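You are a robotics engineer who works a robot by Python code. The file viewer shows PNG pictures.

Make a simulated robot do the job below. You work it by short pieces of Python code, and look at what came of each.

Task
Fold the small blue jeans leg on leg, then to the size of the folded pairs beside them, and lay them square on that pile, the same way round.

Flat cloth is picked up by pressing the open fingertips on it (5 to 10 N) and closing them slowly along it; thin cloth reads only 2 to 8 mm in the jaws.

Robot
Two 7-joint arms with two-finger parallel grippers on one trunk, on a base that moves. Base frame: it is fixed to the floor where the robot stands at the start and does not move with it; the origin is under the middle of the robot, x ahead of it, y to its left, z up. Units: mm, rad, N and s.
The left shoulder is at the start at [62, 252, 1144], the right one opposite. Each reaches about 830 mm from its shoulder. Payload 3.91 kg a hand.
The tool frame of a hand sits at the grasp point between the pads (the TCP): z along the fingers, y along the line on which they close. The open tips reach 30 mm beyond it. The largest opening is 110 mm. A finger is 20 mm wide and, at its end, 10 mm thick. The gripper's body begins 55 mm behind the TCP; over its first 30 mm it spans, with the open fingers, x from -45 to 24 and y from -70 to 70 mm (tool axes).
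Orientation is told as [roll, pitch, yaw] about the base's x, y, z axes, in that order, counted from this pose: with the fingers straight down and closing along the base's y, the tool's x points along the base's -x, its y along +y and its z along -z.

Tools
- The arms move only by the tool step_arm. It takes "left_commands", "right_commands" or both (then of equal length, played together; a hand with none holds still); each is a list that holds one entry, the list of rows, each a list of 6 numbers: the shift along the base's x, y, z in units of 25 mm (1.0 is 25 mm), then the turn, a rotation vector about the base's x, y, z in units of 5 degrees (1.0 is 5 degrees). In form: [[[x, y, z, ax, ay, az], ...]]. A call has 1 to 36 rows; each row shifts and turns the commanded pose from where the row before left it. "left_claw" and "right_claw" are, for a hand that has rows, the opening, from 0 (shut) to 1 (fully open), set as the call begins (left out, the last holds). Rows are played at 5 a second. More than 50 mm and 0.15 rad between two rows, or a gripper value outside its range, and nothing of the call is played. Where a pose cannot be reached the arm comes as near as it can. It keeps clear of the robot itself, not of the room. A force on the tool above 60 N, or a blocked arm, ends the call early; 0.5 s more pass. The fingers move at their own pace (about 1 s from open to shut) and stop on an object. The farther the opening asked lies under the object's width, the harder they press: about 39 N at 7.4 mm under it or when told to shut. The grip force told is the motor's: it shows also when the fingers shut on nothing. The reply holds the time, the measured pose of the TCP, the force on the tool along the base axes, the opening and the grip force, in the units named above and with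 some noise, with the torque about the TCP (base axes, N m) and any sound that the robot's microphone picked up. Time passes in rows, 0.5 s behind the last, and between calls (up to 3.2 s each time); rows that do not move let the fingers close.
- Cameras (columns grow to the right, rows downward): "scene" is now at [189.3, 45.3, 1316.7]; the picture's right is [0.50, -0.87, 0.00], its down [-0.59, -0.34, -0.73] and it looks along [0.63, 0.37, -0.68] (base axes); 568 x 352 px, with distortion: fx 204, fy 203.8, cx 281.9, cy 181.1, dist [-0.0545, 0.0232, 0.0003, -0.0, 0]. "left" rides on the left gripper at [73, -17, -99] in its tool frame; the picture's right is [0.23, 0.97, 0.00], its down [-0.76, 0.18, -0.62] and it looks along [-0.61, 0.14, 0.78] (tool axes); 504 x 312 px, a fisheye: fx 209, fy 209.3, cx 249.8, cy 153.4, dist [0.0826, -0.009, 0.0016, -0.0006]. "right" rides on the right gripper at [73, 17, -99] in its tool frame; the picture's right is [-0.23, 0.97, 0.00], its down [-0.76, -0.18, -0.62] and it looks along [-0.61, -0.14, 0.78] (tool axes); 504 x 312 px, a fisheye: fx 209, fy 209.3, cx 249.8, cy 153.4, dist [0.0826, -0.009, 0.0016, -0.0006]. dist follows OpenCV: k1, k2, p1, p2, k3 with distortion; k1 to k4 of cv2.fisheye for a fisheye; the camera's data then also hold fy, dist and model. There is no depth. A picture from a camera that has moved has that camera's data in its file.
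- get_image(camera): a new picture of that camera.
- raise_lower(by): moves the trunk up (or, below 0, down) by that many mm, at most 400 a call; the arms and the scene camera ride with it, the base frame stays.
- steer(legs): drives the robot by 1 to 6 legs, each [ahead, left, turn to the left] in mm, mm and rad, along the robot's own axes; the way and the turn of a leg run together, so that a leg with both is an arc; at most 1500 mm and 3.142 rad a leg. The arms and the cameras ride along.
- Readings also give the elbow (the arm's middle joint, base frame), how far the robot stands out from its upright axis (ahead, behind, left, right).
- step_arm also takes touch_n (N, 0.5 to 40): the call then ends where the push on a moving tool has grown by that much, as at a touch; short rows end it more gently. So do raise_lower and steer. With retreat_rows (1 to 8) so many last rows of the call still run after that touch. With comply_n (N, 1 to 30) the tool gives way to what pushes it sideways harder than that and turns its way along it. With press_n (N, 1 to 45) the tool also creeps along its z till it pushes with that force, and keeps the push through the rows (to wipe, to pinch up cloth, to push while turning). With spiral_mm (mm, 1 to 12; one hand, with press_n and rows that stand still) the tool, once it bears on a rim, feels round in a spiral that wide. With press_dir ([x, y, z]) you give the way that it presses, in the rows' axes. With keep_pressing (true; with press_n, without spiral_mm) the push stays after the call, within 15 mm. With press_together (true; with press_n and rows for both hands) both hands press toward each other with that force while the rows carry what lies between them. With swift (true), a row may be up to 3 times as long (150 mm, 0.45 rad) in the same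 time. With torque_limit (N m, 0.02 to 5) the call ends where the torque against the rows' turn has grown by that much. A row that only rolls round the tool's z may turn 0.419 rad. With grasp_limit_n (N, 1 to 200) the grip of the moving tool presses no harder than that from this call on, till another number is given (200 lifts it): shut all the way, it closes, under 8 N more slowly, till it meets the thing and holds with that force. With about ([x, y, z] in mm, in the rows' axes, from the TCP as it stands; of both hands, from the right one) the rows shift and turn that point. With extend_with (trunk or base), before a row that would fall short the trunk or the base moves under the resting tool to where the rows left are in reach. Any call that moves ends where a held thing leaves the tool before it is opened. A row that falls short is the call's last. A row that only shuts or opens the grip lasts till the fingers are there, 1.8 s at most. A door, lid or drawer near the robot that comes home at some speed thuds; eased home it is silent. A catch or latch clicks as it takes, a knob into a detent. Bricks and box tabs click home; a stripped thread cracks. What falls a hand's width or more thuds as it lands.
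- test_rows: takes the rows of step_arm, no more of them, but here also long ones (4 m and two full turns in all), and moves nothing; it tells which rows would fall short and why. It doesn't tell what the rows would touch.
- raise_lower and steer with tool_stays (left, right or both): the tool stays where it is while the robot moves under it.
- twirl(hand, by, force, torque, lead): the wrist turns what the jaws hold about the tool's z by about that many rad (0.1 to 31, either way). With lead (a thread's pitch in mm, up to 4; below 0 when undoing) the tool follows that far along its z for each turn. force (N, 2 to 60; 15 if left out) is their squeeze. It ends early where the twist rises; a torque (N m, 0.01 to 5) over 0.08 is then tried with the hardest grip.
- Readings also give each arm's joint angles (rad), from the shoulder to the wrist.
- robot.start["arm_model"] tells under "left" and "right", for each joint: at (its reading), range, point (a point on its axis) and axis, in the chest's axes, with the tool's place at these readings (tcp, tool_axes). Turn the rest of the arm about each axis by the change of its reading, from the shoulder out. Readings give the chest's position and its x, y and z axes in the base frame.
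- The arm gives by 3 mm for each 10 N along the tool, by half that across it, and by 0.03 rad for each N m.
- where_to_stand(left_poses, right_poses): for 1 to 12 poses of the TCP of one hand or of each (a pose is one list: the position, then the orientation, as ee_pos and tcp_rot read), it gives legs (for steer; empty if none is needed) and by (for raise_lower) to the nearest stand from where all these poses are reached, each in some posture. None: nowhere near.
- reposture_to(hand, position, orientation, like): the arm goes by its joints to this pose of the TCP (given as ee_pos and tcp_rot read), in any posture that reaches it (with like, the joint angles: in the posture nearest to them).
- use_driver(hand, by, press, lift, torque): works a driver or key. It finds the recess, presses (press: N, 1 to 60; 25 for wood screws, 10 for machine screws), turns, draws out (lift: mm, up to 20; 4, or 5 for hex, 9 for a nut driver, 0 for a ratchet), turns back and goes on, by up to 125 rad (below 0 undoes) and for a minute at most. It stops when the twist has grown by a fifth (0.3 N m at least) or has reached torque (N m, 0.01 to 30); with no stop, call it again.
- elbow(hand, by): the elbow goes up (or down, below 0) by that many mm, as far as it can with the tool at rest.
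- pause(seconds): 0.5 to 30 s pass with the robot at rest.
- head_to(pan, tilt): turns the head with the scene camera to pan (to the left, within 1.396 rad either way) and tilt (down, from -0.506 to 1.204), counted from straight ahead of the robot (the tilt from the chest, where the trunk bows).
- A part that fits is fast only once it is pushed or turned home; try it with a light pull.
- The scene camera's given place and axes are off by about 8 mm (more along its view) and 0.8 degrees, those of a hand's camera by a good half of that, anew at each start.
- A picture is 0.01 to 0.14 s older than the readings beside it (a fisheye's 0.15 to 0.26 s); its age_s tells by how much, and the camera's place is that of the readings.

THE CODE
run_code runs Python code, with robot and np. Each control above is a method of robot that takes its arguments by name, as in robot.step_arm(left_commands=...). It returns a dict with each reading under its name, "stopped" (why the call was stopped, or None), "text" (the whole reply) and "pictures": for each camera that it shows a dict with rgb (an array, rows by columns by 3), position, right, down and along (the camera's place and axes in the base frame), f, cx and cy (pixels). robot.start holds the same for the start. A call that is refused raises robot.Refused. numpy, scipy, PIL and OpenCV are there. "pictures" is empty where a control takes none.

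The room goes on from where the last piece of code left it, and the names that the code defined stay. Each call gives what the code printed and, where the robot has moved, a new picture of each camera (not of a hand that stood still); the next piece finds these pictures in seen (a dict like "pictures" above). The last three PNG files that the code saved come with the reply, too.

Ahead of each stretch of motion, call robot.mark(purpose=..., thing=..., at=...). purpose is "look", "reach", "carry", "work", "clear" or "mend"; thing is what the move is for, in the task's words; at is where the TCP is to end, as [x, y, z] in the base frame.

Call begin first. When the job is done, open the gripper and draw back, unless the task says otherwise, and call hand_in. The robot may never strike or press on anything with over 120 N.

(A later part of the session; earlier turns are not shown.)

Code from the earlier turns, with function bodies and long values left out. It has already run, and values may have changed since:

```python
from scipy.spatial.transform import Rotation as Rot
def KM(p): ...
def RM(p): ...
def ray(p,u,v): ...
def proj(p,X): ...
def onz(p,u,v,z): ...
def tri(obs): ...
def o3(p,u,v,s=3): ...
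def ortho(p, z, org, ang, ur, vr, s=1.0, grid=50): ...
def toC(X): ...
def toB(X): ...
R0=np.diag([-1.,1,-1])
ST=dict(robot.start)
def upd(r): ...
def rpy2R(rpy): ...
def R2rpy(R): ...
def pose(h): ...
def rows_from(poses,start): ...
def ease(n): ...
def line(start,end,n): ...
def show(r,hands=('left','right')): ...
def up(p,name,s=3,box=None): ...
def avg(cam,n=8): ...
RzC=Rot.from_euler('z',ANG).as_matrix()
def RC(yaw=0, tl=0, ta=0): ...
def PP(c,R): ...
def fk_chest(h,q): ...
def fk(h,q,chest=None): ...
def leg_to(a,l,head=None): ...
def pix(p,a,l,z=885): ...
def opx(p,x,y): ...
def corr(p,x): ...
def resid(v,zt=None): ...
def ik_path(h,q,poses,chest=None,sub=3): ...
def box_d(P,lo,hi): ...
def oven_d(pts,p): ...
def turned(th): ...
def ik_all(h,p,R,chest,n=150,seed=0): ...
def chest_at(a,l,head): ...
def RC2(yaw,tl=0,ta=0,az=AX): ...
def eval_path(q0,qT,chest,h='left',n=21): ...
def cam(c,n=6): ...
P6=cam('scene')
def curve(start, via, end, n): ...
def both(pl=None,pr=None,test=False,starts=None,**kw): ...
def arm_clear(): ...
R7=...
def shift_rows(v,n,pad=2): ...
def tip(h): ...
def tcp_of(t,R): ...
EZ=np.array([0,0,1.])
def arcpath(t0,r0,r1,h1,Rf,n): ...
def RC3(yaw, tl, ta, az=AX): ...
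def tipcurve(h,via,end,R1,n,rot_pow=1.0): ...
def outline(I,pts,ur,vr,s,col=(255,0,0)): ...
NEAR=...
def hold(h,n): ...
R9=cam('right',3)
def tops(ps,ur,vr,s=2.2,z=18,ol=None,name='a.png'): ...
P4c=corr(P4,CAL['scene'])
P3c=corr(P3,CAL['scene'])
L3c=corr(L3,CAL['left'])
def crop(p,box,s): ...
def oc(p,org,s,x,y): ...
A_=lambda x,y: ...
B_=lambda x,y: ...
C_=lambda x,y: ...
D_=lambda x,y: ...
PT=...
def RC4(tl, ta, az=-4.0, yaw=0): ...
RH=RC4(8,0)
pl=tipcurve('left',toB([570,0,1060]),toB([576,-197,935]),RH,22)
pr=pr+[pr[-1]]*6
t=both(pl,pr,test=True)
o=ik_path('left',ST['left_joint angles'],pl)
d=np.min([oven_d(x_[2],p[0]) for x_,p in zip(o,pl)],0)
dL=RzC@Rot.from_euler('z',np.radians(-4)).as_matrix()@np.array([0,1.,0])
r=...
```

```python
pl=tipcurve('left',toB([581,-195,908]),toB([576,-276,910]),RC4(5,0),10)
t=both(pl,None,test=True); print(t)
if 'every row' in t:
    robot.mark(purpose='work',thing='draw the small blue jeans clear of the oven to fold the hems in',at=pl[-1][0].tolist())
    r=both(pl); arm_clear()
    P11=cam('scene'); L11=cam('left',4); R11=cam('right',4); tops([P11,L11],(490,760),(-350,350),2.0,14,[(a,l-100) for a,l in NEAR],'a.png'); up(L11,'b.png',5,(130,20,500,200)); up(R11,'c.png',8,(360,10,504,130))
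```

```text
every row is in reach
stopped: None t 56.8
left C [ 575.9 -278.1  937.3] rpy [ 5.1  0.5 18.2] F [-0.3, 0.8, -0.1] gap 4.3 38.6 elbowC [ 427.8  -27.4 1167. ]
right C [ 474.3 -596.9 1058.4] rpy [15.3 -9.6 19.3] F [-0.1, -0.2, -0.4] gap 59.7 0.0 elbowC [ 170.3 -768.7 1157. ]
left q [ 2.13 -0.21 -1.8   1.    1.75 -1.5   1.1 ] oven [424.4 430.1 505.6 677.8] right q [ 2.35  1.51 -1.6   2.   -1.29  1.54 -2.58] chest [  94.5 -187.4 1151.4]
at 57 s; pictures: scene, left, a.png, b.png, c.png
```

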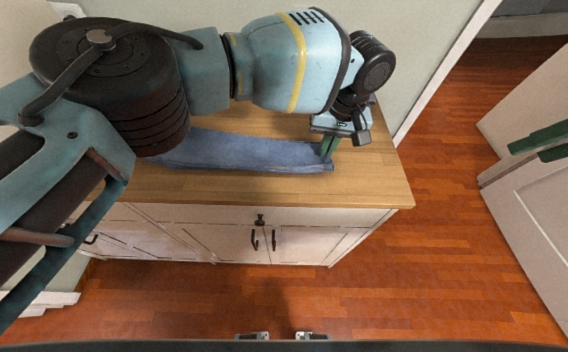

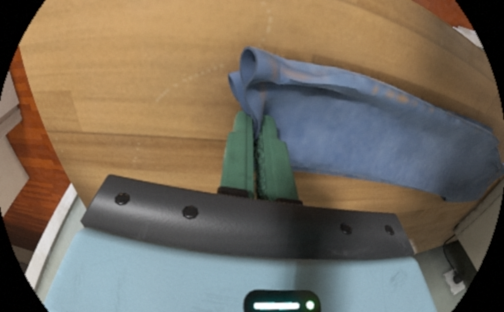

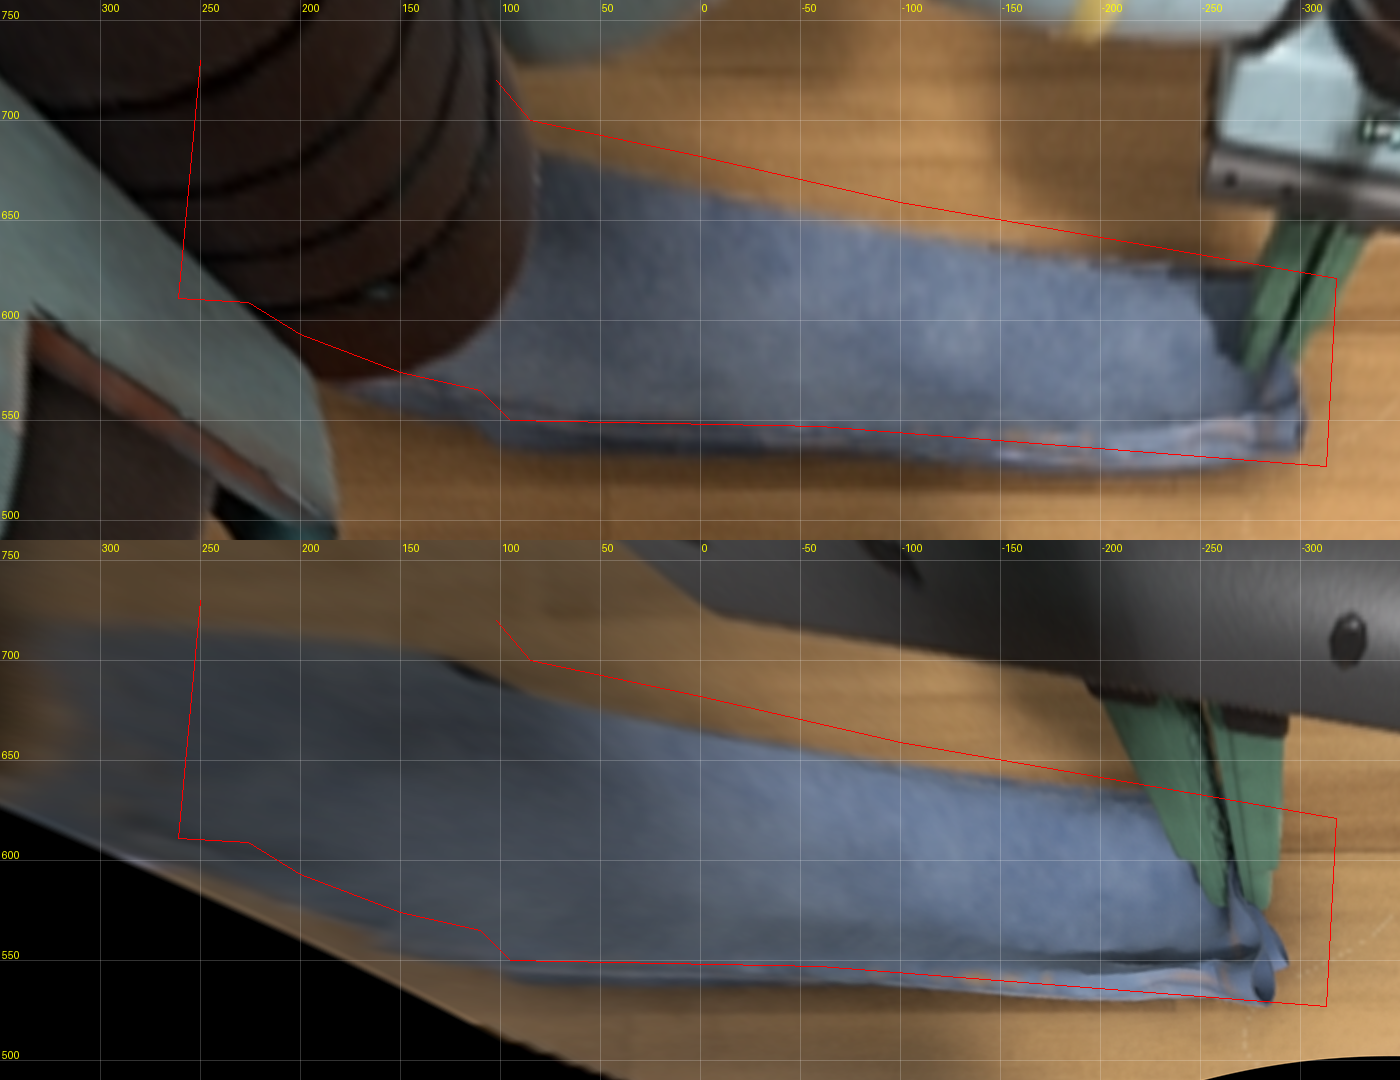

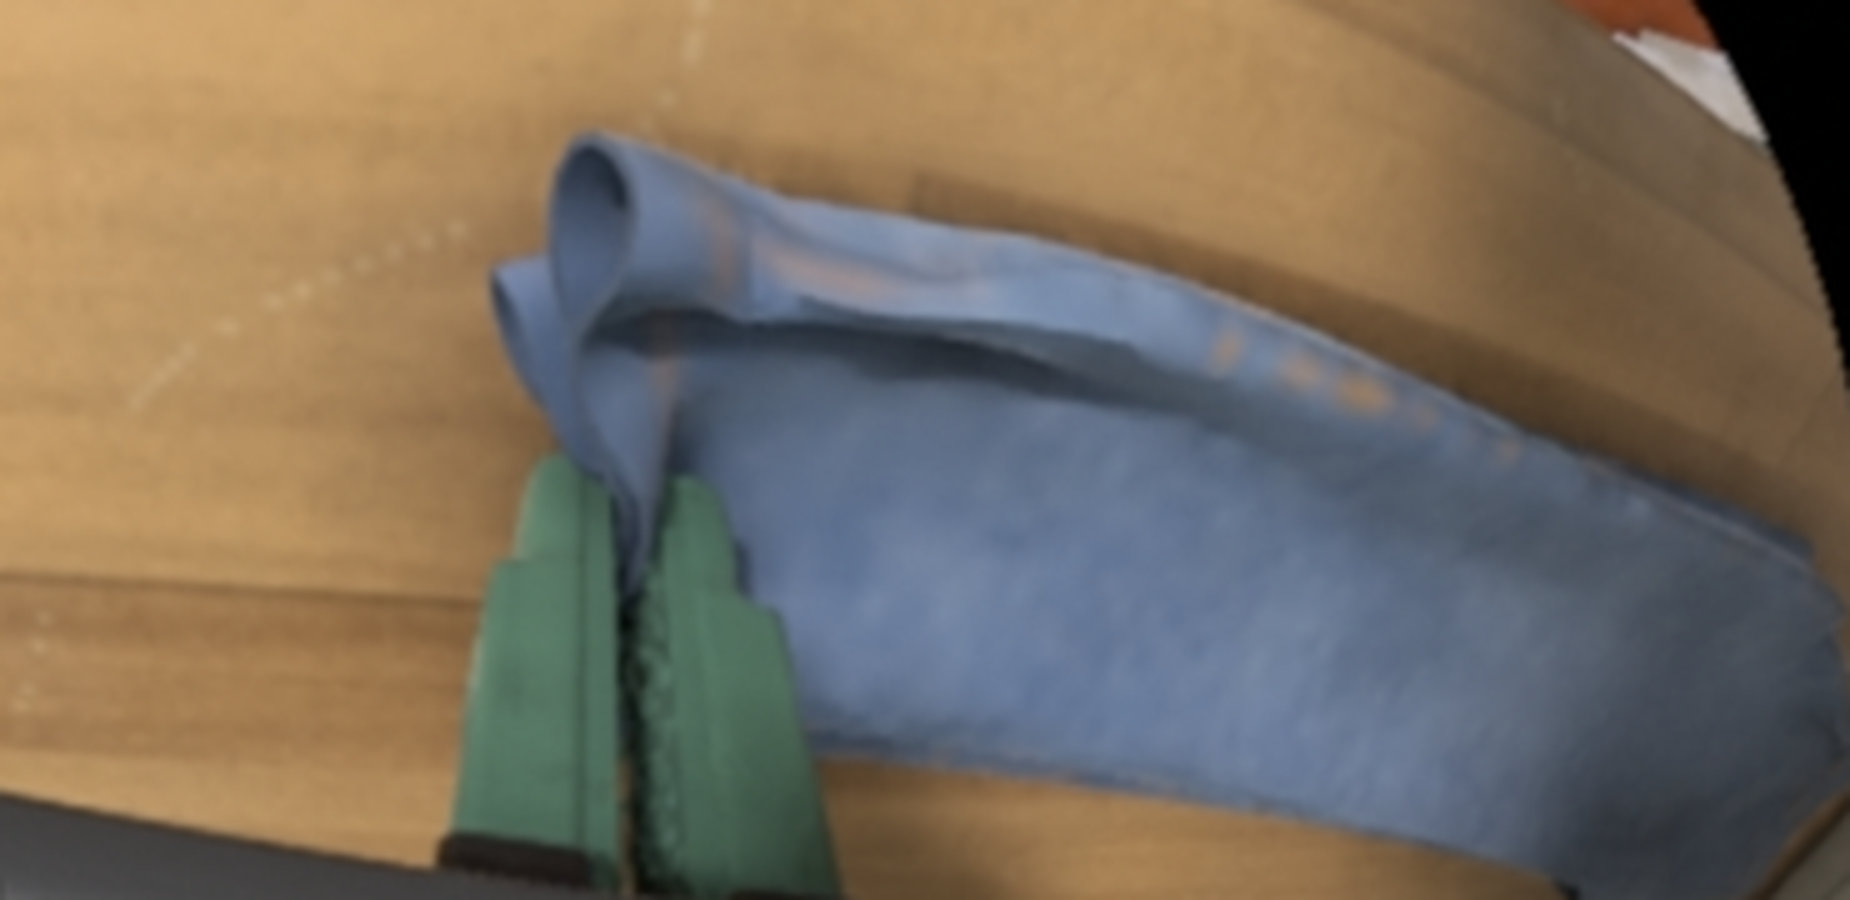

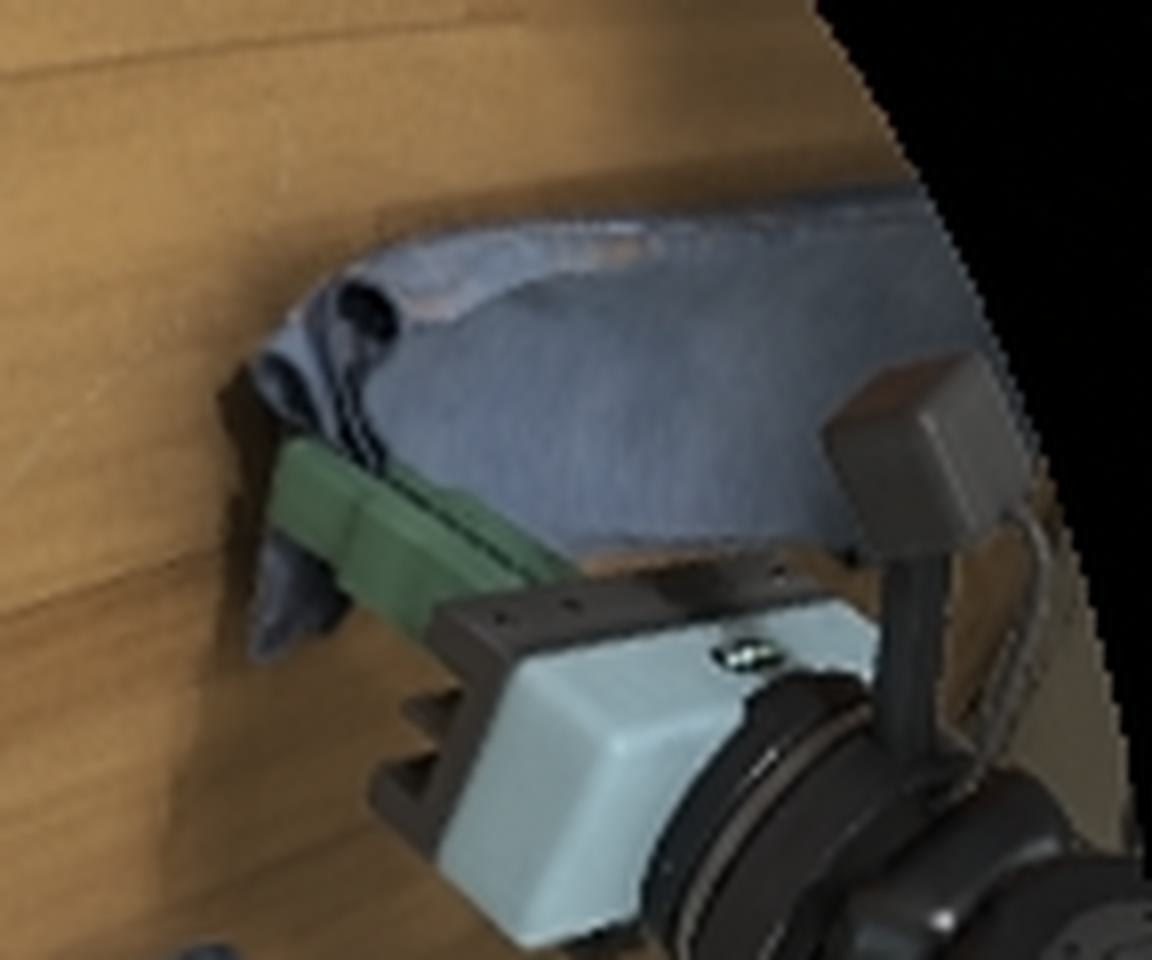

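```python
def foldarc(h,c_end,zbase,H,Rf,n):
    t0=toC(tip(h)); c_end=np.array(c_end,float); out=[]
    p0=np.arcsin(np.clip((t0[2]-zbase)/H,0,1)); p1=np.pi-np.arcsin(np.clip((c_end[2]-zbase)/H,0,1))
    for s in ease(n):
        ph=p0+(p1-p0)*s; u=(np.cos(p0)-np.cos(ph))/(np.cos(p0)-np.cos(p1))
        c=t0+(c_end-t0)*u; c[2]=zbase+H*np.sin(ph); out.append(tcp_of(toB(c),Rf(s)))
    return out
pl=foldarc('left',[597,-37,917],885,112,lambda s:RC4(5-53*s,0,-4),22)
o=ik_path('left',ST['left_joint angles'],pl); d=np.min([oven_d(x_[2],p[0]) for x_,p in zip(o,pl)],0); t=both(pl,None,test=True); print(t,d,np.array2string(o[-1][0],precision=2))
if 'every row' in t and d.min()>90:
    robot.mark(purpose='work',thing='fold the hem end of the small blue jeans in',at=pl[-1][0].tolist())
    r=both(pl); arm_clear(); print(toC(tip('left')))
    P12=cam('scene'); L12=cam('left',4); R12=cam('right',4); tops([P12,L12],(490,760),(-300,300),2.4,22,[(a-8,l-95) for a,l in NEAR],'a.png'); up(L12,'b.png'); up(P12,'c.png',7,(110,95,330,195))
```

```text
every row is in reach [162.6 149.6 150.8 273.9] [ 1.76  0.81 -1.39  1.5   2.14 -1.12  0.39]
stopped: None t 61.7
left C [598.5 -13.9 936.2] rpy [-48.1   0.   18.2] F [-0.8, 0.1, -0.2] gap 4.6 38.9 elbowC [ 347.   290.2 1080. ]
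right C [ 474.4 -597.  1058.4] rpy [15.3 -9.6 19.3] F [0.0, 0.0, -0.6] gap 59.7 0.1 elbowC [ 170.3 -768.7 1157. ]
left q [ 1.76  0.81 -1.4   1.5   2.15 -1.12  0.39] oven [162.3 148.9 150.1 273.1] right q [ 2.35  1.51 -1.6   2.   -1.29  1.54 -2.58] chest [  94.7 -187.3 1150.6]
[597.  -36.2 916.2]
at 62 s; pictures: scene, left, a.png, b.png, c.png
```

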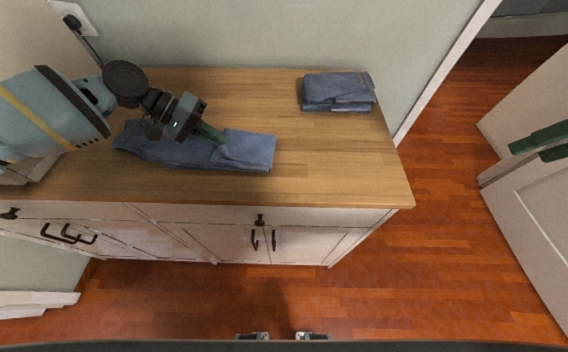

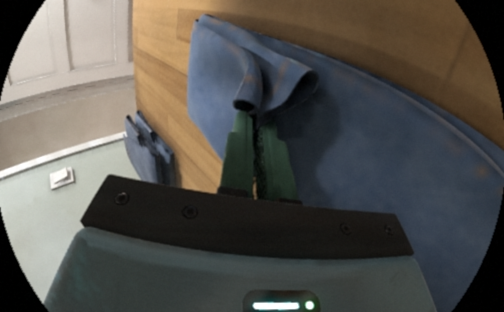

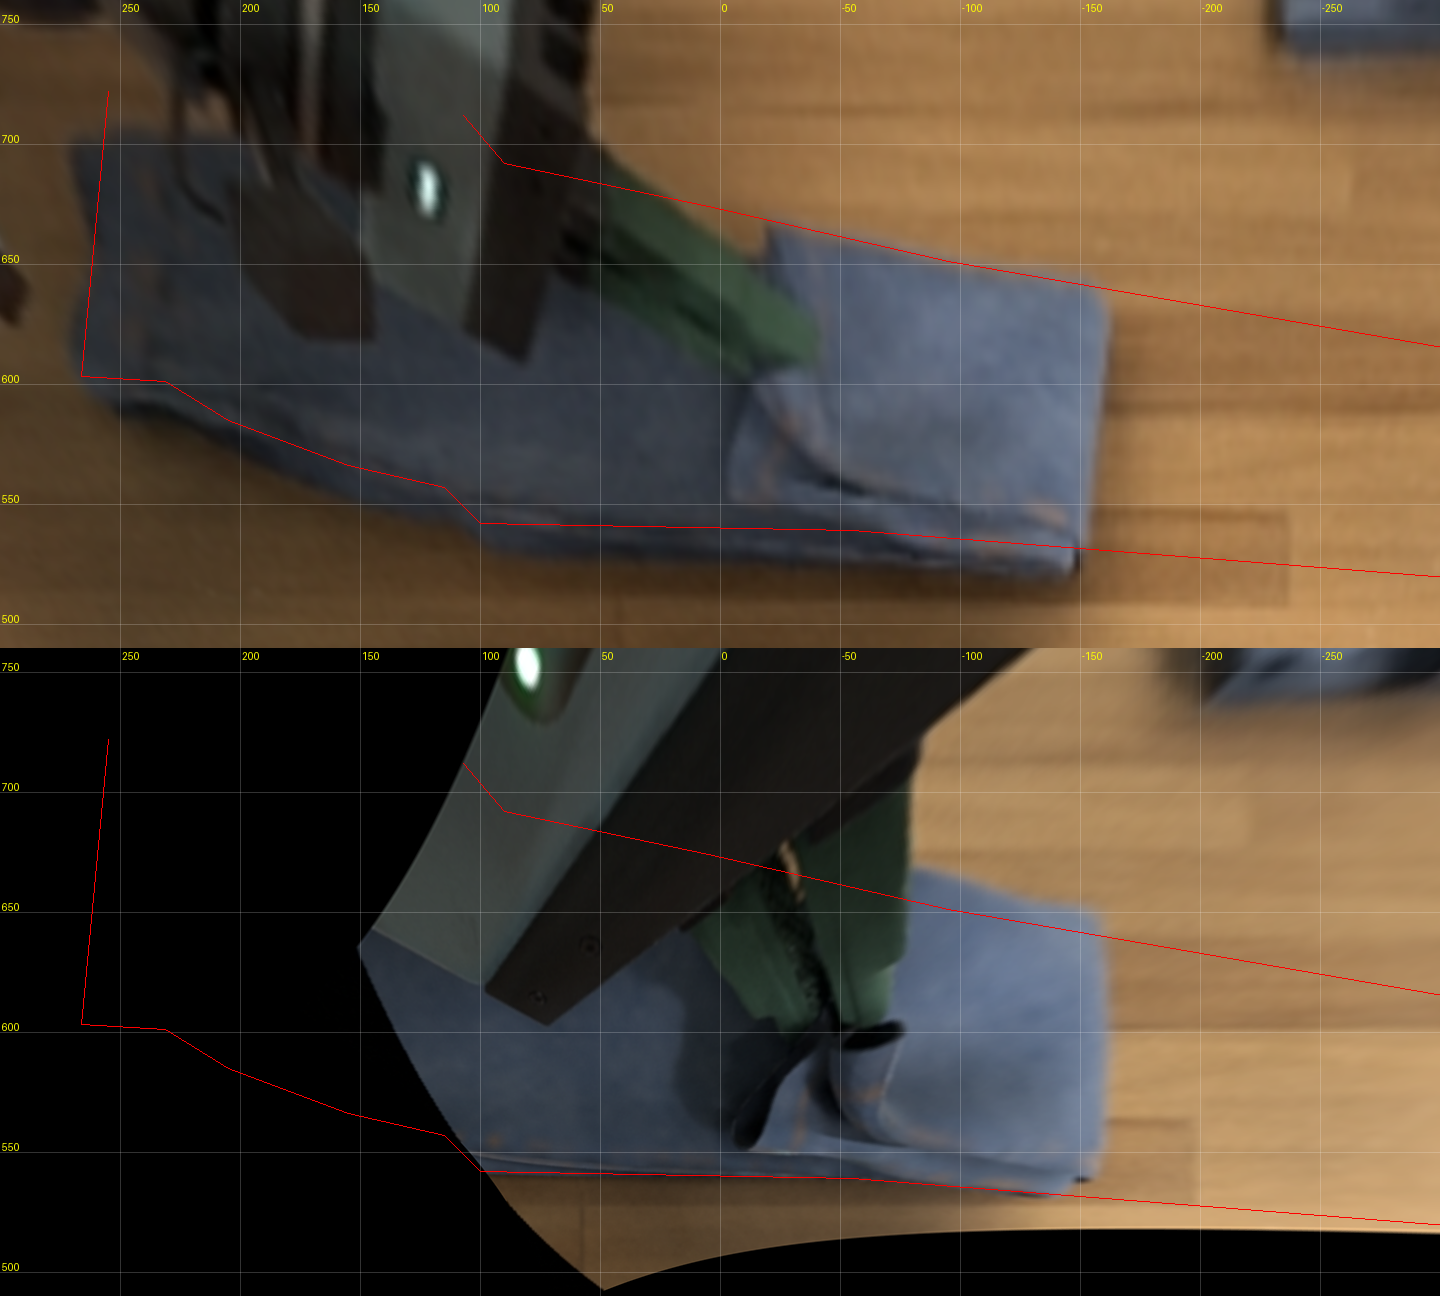

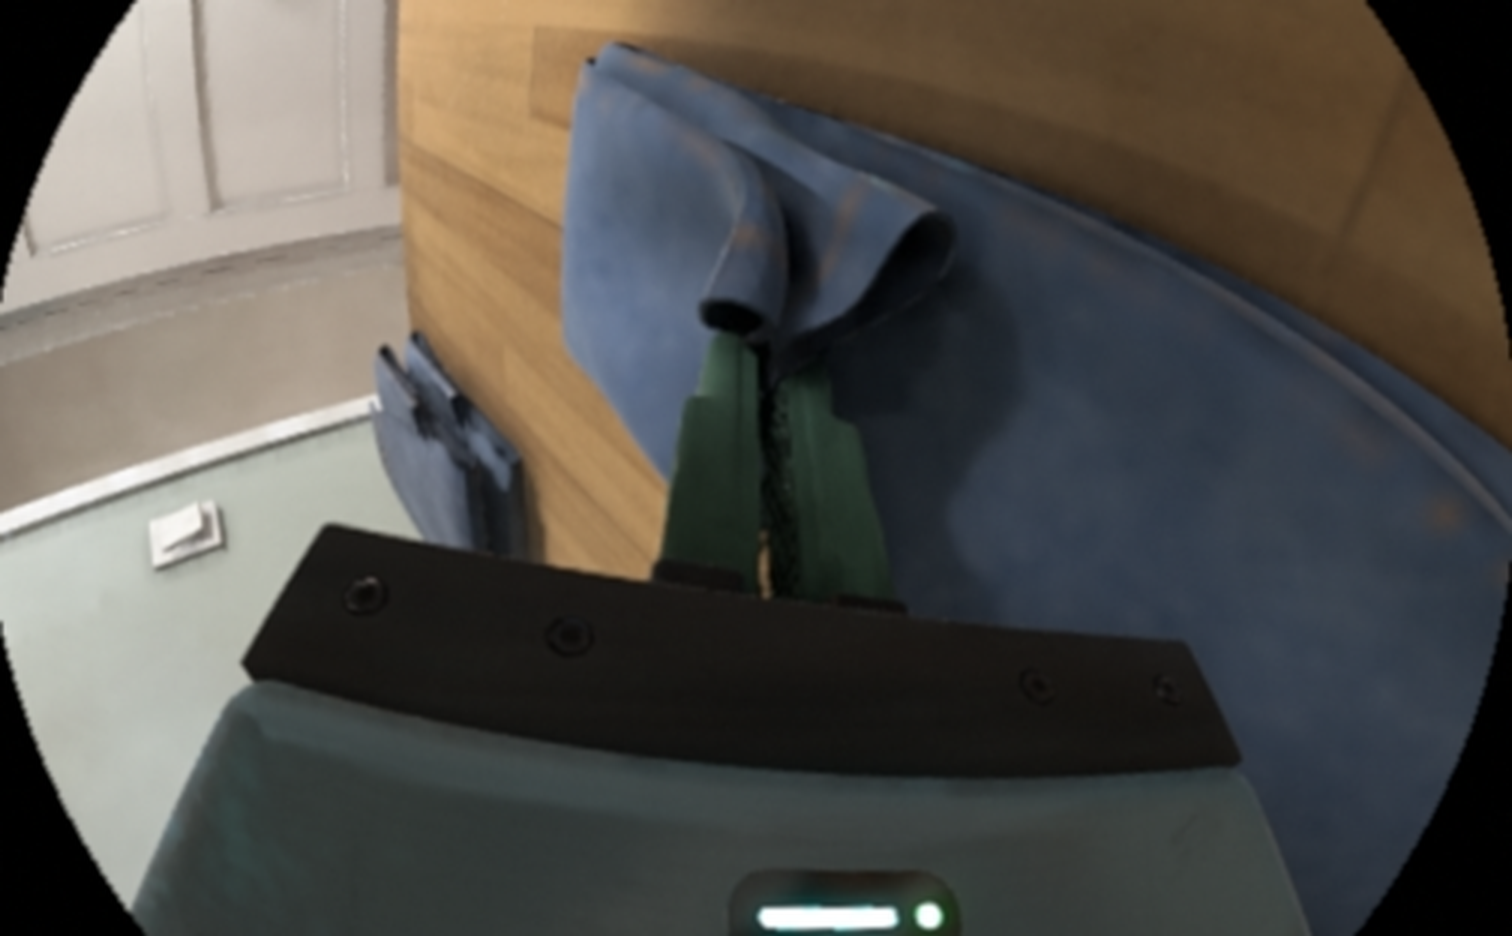

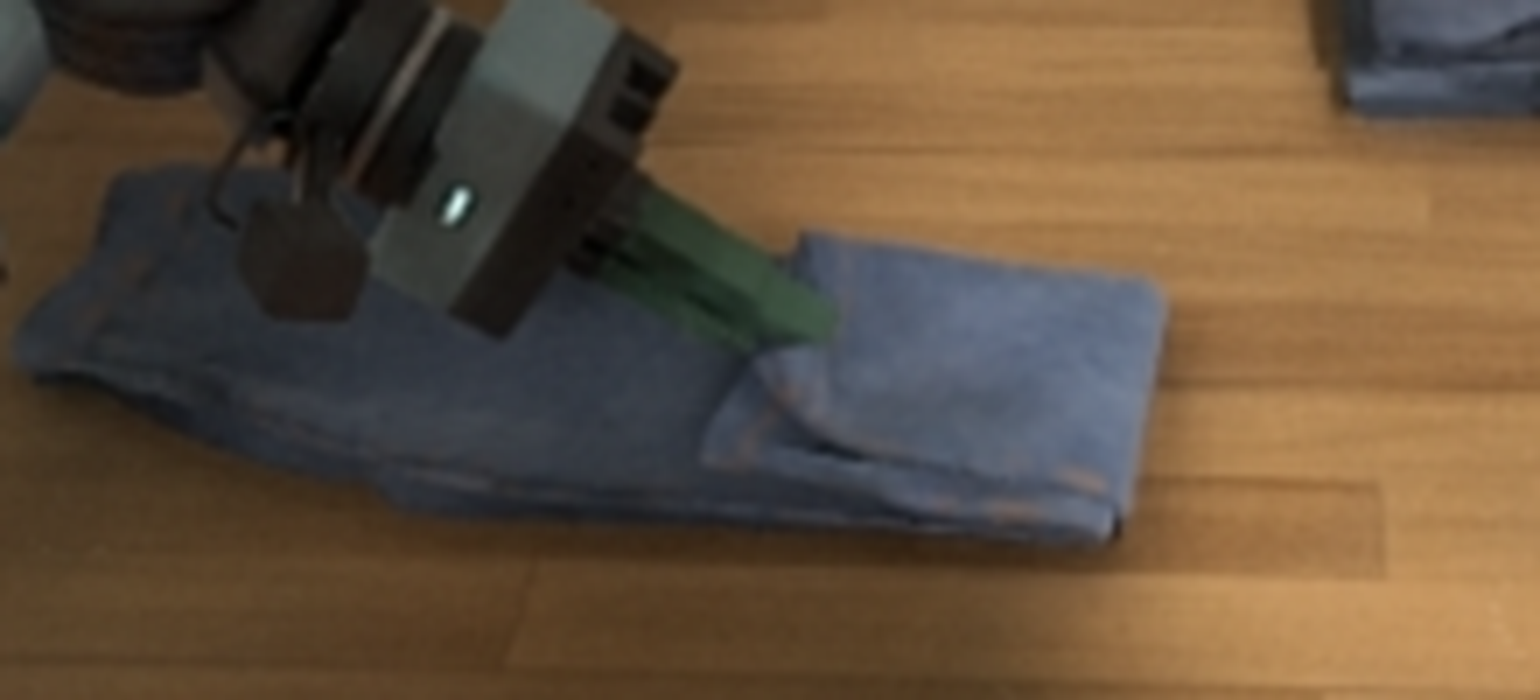

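```python
RW=RC4(-8,14,-2)
t0=tip('left'); Ra=pose('left')[1]; rv=Rot.from_matrix(RW@Ra.T).as_rotvec()
ctrl=[t0,t0+70*dL+2*EZ,toB([615,70,935]),toB([650,170,1010]),toB([657,250,945])]
from math import comb
def bez(C,s): n=len(C)-1; return sum(comb(n,i)*(1-s)**(n-i)*s**i*np.array(c) for i,c in enumerate(C))
pl=hold('left',1)+[tcp_of(bez(ctrl,s),Rot.from_rotvec(rv*np.clip((s-0.15)/0.85,0,1)).as_matrix()@Ra) for s in ease(17)]
o=ik_path('left',ST['left_joint angles'],pl); d=np.min([oven_d(x_[2],p[0]) for x_,p in zip(o,pl)],0); t=both(pl,None,test=True); print(t,d,np.array2string(o[-1][0],precision=2),toC(o[-1][2][3]))
if 'every row' in t and d.min()>85:
    robot.mark(purpose='reach',thing='waistband of the small blue jeans',at=pl[-1][0].tolist())
    r=both(pl,left_claw=40/110); arm_clear(); print(toC(tip('left')))
    P13=cam('scene'); L13=cam('left',4); tops([P13,L13],(490,760),(-250,350),2.4,22,None,'a.png'); up(L13,'b.png'); up(P13,'c.png',7,(90,95,310,195))
```

```text
every row is in reach [155.4  95.5  79.  118.4] [ 2.03  1.03 -1.53  1.32  1.63 -1.34  0.25] [ 301.6  337.4 1143.2]
at 62 s; pictures: scene
```

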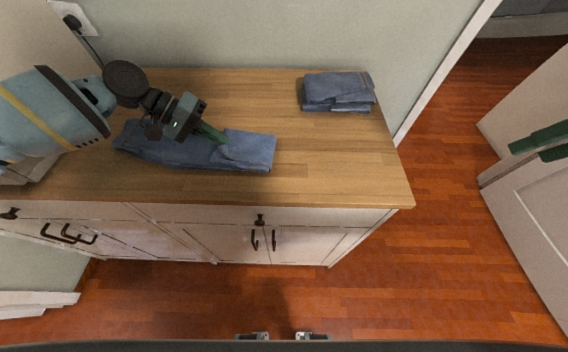

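```python
def sm(x): x=np.clip(x,0,1); return x*x*(3-2*x)
pl=hold('left',1)+[tcp_of(bez(ctrl,s),Rot.from_rotvec(rv*(0.6*np.clip((s-0.1)/0.75,0,1)+0.4*sm((s-0.1)/0.75))).as_matrix()@Ra) for s in ease(18)]
o=ik_path('left',ST['left_joint angles'],pl); D=np.array([oven_d(x_[2],p[0]) for x_,p in zip(o,pl)]); d=D.min(0); t=both(pl,None,test=True); print(t,d,D.min(1))
if 'every row' in t and d.min()>85:
    robot.mark(purpose='reach',thing='waistband of the small blue jeans',at=pl[-1][0].tolist())
    r=both(pl,left_claw=40/110); arm_clear(); print(toC(tip('left')))
    P13=cam('scene'); L13=cam('left',4); tops([P13,L13],(490,760),(-250,350),2.4,22,None,'a.png'); up(L13,'b.png'); up(P13,'c.png',7,(90,95,310,195))
```

```text
every row is in reach [155.4  95.6  79.  118.4] [148.9 146.5 142.9 138.  133.2 128.8 125.  121.9 119.6 117.8 116.1 114.1 110.8 106.9 101.4  93.7  87.   82.3  79. ]
at 62 s; pictures: scene
```

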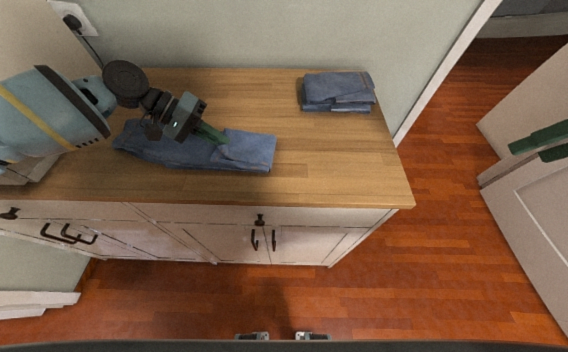

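```python
for tl,ta in ((-8,14),(-6,10),(-6,6),(-5,0)):
    R1=RC4(tl,ta,-2); ps=line(pose('left'),tcp_of(toB([657,247,945]),R1),10)+[tcp_of(toB([657,247,888]),R1)]
    o=ik_path('left',ST['left_joint angles'],ps); q=o[-1][0]
    ps2=[tcp_of(toB([657-20*s,230-360*(0.5-0.5*np.cos(np.pi*s)),890+150*np.sin(np.pi*s*0.93)]),RC4(tl+(45-tl)*s,ta,-2)) for s in np.linspace(0,1,15)]
    o2=ik_path('left',q,ps2)
    print(tl,ta,oven_d(o[-2][2],ps[-2][0]),oven_d(o[-1][2],ps[-1][0]),min(oven_d(x_[2],p[0]).min() for x_,p in zip(o2,ps2)).round(),'end',np.array2string(o2[-1][0],precision=2),round(max(x_[1] for x_ in o2),1))
```

```text
-8 14 [167.1  96.   80.6 121.4] [161.9  96.2  81.1 121.4] 89.0 end [ 2.09 -0.18 -1.91  1.03  1.23 -1.89  1.01] 0.0
-6 10 [164.7  92.9  85.5 129. ] [158.5  93.1  85.8 129. ] 93.0 end [ 2.08 -0.22 -1.92  0.92  1.28 -1.9   0.96] 0.0
-6 6 [164.4  91.6  88.1 129.3] [157.6  91.8  88.4 129.3] 96.0 end [ 2.07 -0.27 -1.94  0.8   1.33 -1.92  0.9 ] 0.0
-5 0 [165.4  97.8  97.8 133.8] [162.5  98.1  98.1 133.8] 104.0 end [ 2.03 -0.37 -1.97  0.54  1.37 -1.94  0.77] 0.0
at 62 s; pictures: none, as the robot has not moved
```

```python
RW=RC4(-6,3,-2); rv=Rot.from_matrix(RW@Ra.T).as_rotvec(); ctrl[-1]=toB([657,247,945])
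pl=hold('left',1)+[tcp_of(bez(ctrl,s),Rot.from_rotvec(rv*(0.6*np.clip((s-0.1)/0.8,0,1)+0.4*sm((s-0.1)/0.8))).as_matrix()@Ra) for s in ease(17)]
o=ik_path('left',ST['left_joint angles'],pl); d=np.array([oven_d(x_[2],p[0]) for x_,p in zip(o,pl)]).min(0); t=both(pl,None,test=True); print(t,d)
if 'every row' in t and d.min()>85:
    robot.mark(purpose='reach',thing='waistband of the small blue jeans',at=pl[-1][0].tolist())
    r=both(pl,left_claw=44/110); arm_clear(); print(toC(tip('left')))
    P13=cam('scene'); L13=cam('left',4); tops([P13,L13],(490,760),(-250,350),2.4,22,None,'a.png'); up(L13,'b.png'); up(P13,'c.png',7,(90,95,310,195))
```

```text
every row is in reach [155.7  93.   91.4 129.6]
stopped: None t 66.2
left C [655.5 250.  974.8] rpy [-6.1 -3.1 20.2] F [-0.1, 0.1, 0.1] gap 44.4 0.0 elbowC [ 339.4  306.2 1152.8]
right C [ 474.4 -597.  1058.1] rpy [15.3 -9.6 19.3] F [0.0, -0.1, -0.4] gap 59.7 0.0 elbowC [ 170.3 -768.7 1157. ]
left q [ 2.08  0.88 -1.59  1.11  1.69 -1.53  0.18] oven [166.3  92.9  91.3 129.5] right q [ 2.35  1.51 -1.6   2.   -1.29  1.54 -2.58] chest [  94.6 -187.4 1151.1]
[657.  246.7 945. ]
at 66 s; pictures: scene, left, a.png, b.png, c.png
```

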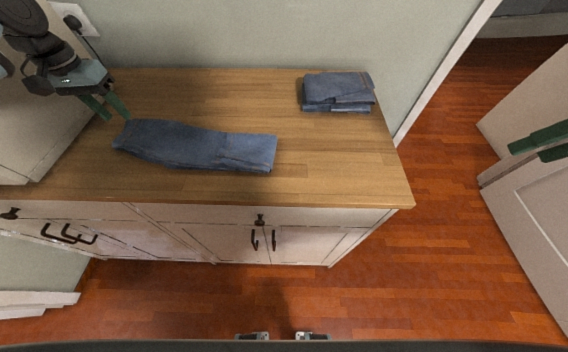

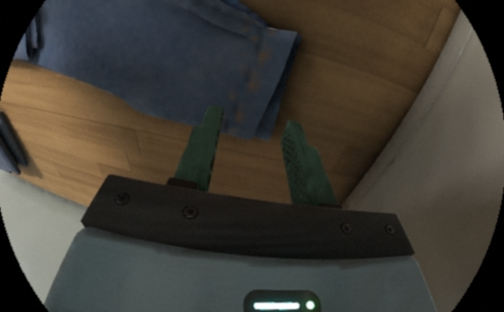

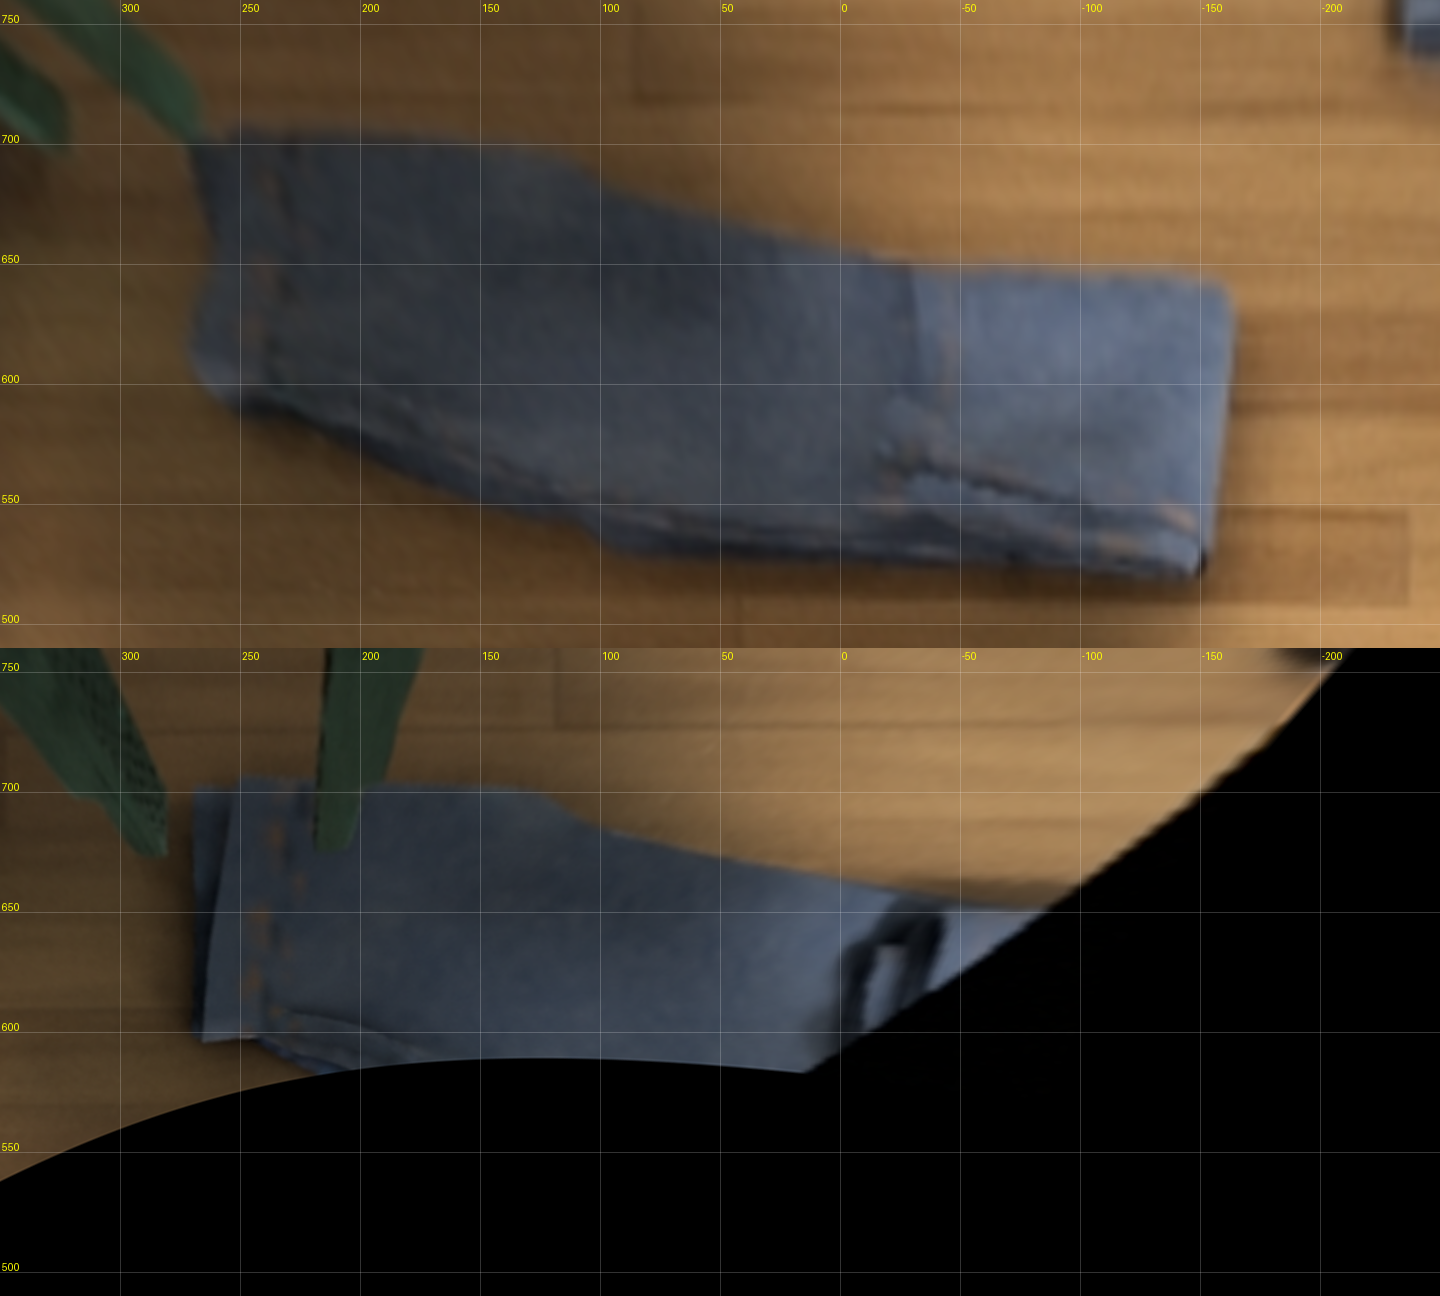

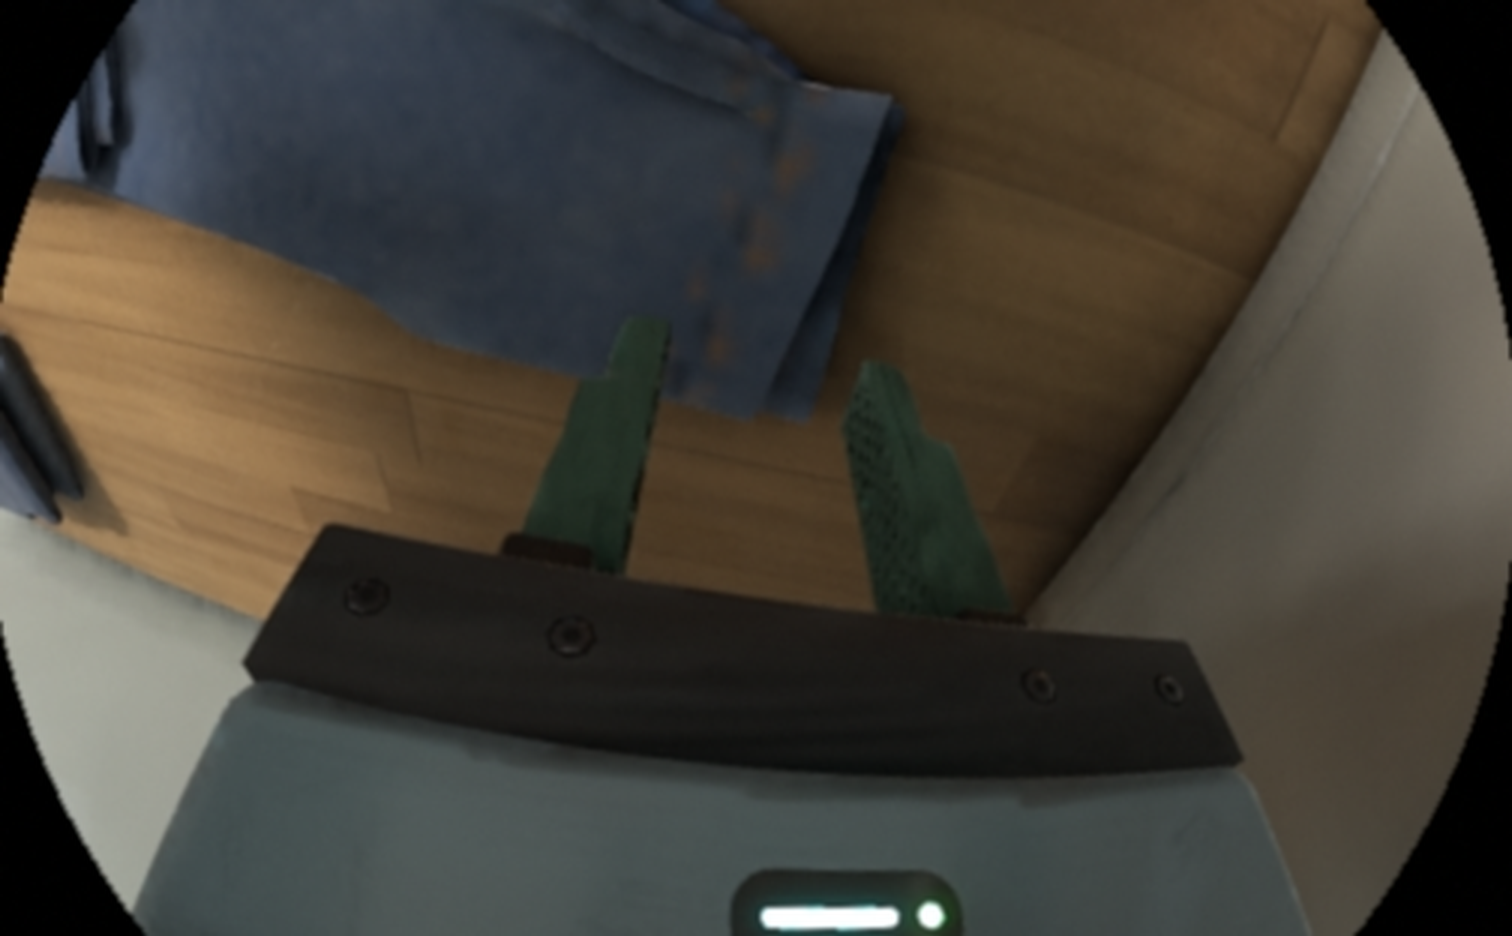

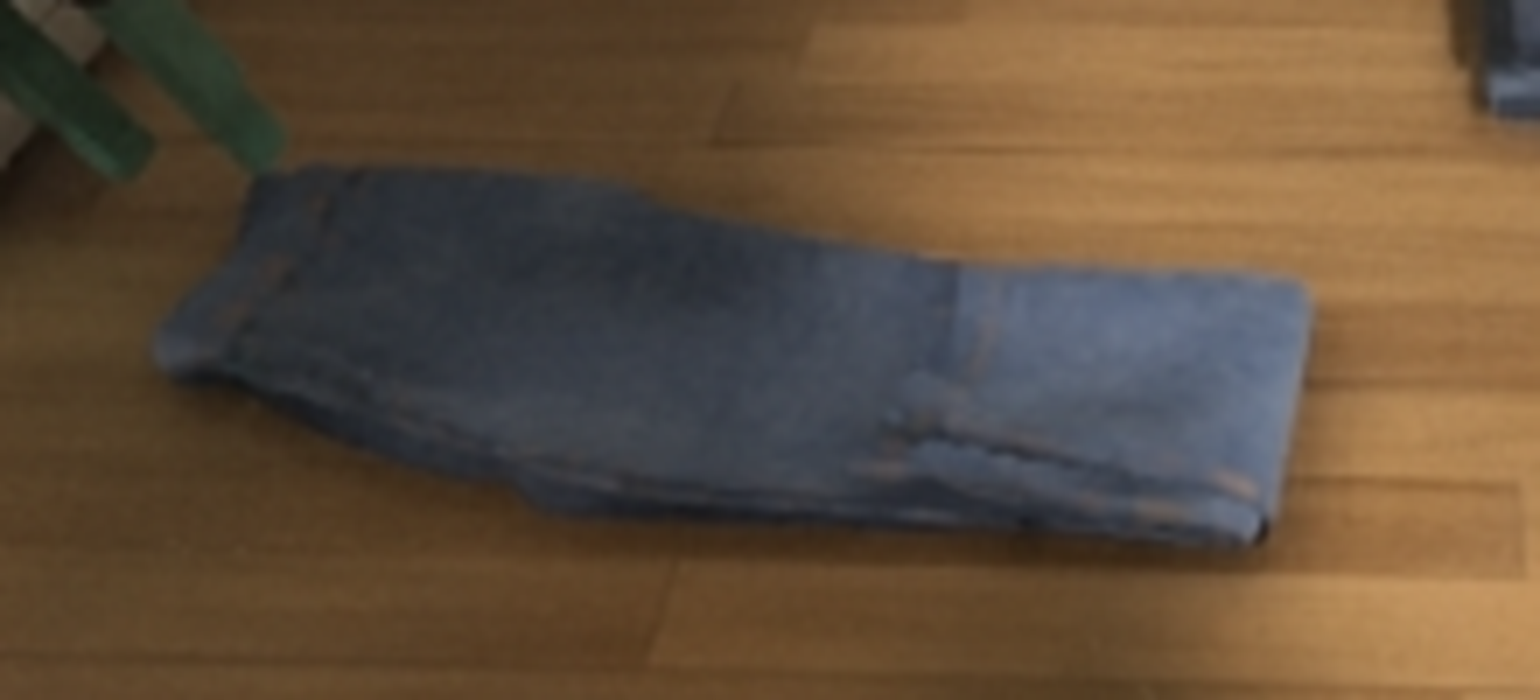

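```python
robot.mark(purpose='reach',thing='waistband of the small blue jeans',at=toB([648,256,917]).tolist())
r=both(line(pose('left'),tcp_of(toB([649,253,897]),RW),6))
if not r['stopped']:
    r=upd(robot.step_arm(left_commands=[[[0.]*6]*5],press_n=7)); show(r,['left']); print(toC(tip('left')))
    La=cam('left',3); up(La,'a.png',5,(130,20,380,200))
```

```text
stopped: None t 67.8
left C [647.5 256.3 927.2] rpy [-6.  -3.1 20.3] F [0.0, 0.1, 0.1] gap 44.4 0.1 elbowC [ 332.3  312.3 1132.1]
right C [ 474.4 -597.1 1058.4] rpy [15.3 -9.6 19.3] F [-0.1, -0.1, -0.4] gap 59.7 0.2 elbowC [ 170.3 -768.7 1157. ]
stopped: None t 69.1
left C [647.8 254.6 916.4] rpy [-6.  -3.2 20.3] F [-0.6, 1.4, 4.5] gap 44.4 0.0 elbowC [ 332.   312.3 1127.1]
[649.4 251.4 886.6]
at 69 s; pictures: scene, left, a.png
```

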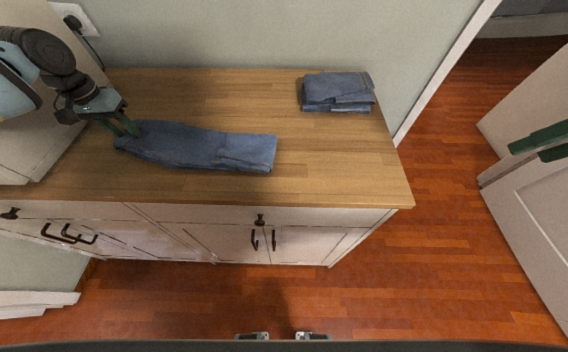

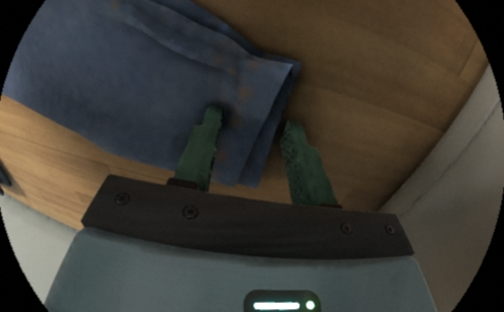

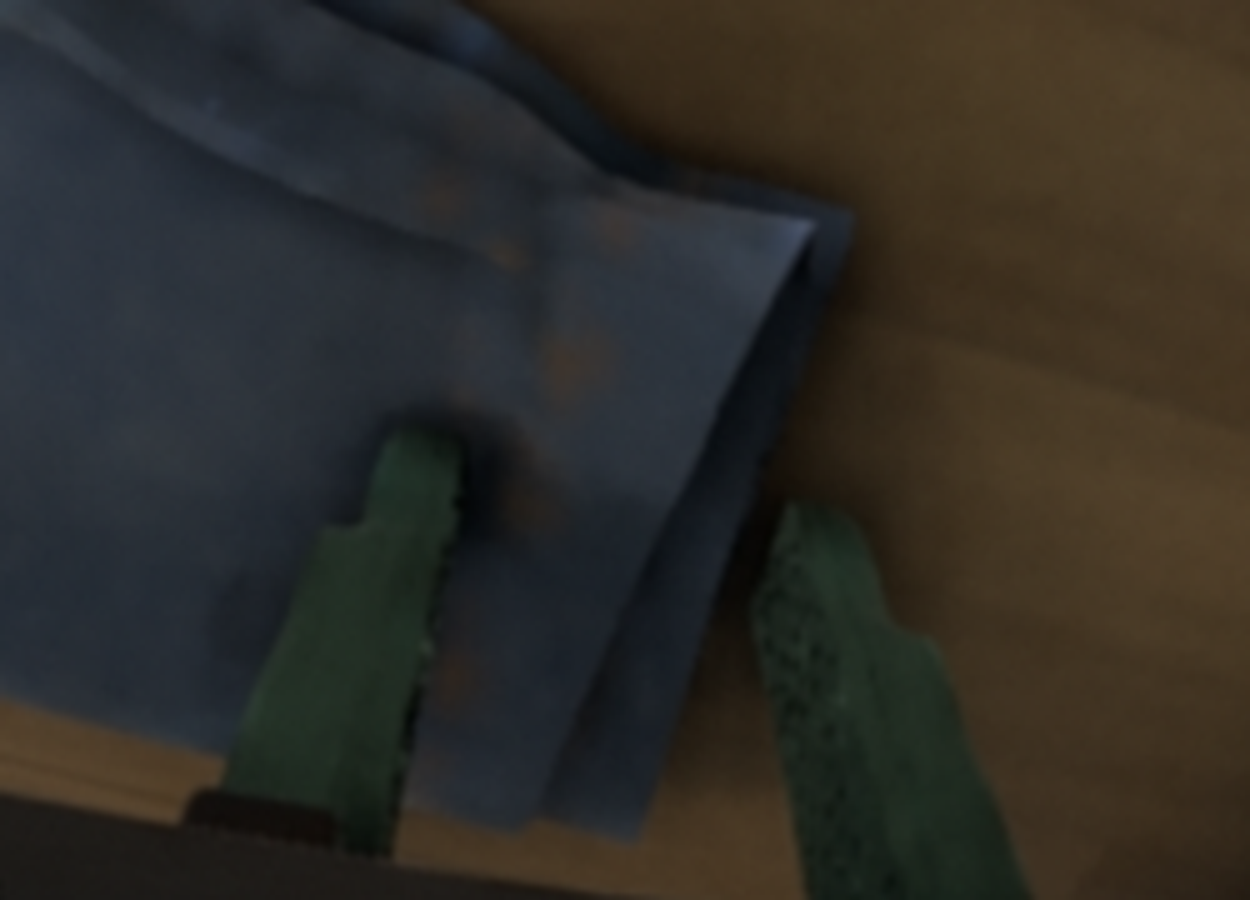

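```python
dW=RzC@Rot.from_euler('z',np.radians(-2)).as_matrix()@np.array([0,1.,0])
robot.mark(purpose='work',thing='pinch the waistband of the small blue jeans',at=(pose('left')[0]-16*dW).tolist())
r=upd(robot.step_arm(left_commands=shift_rows(-16*dW,5,3),left_claw=0,press_n=8,grasp_limit_n=30)); show(r,['left']); print(toC(tip('left')))
Lb=cam('left',3); up(Lb,'b.png',5,(130,20,380,200)); up(cam('scene',4),'c.png',8,(80,90,210,180))
```

```text
stopped: None t 71.4
left C [647.9 239.  919.9] rpy [-5.9 -3.1 20.5] F [-1.5, 0.5, 8.9] gap 8.7 27.7 elbowC [ 335.6  309.7 1128. ]
[649.4 235.9 890.1]
at 71 s; pictures: scene, left, b.png, c.png
```

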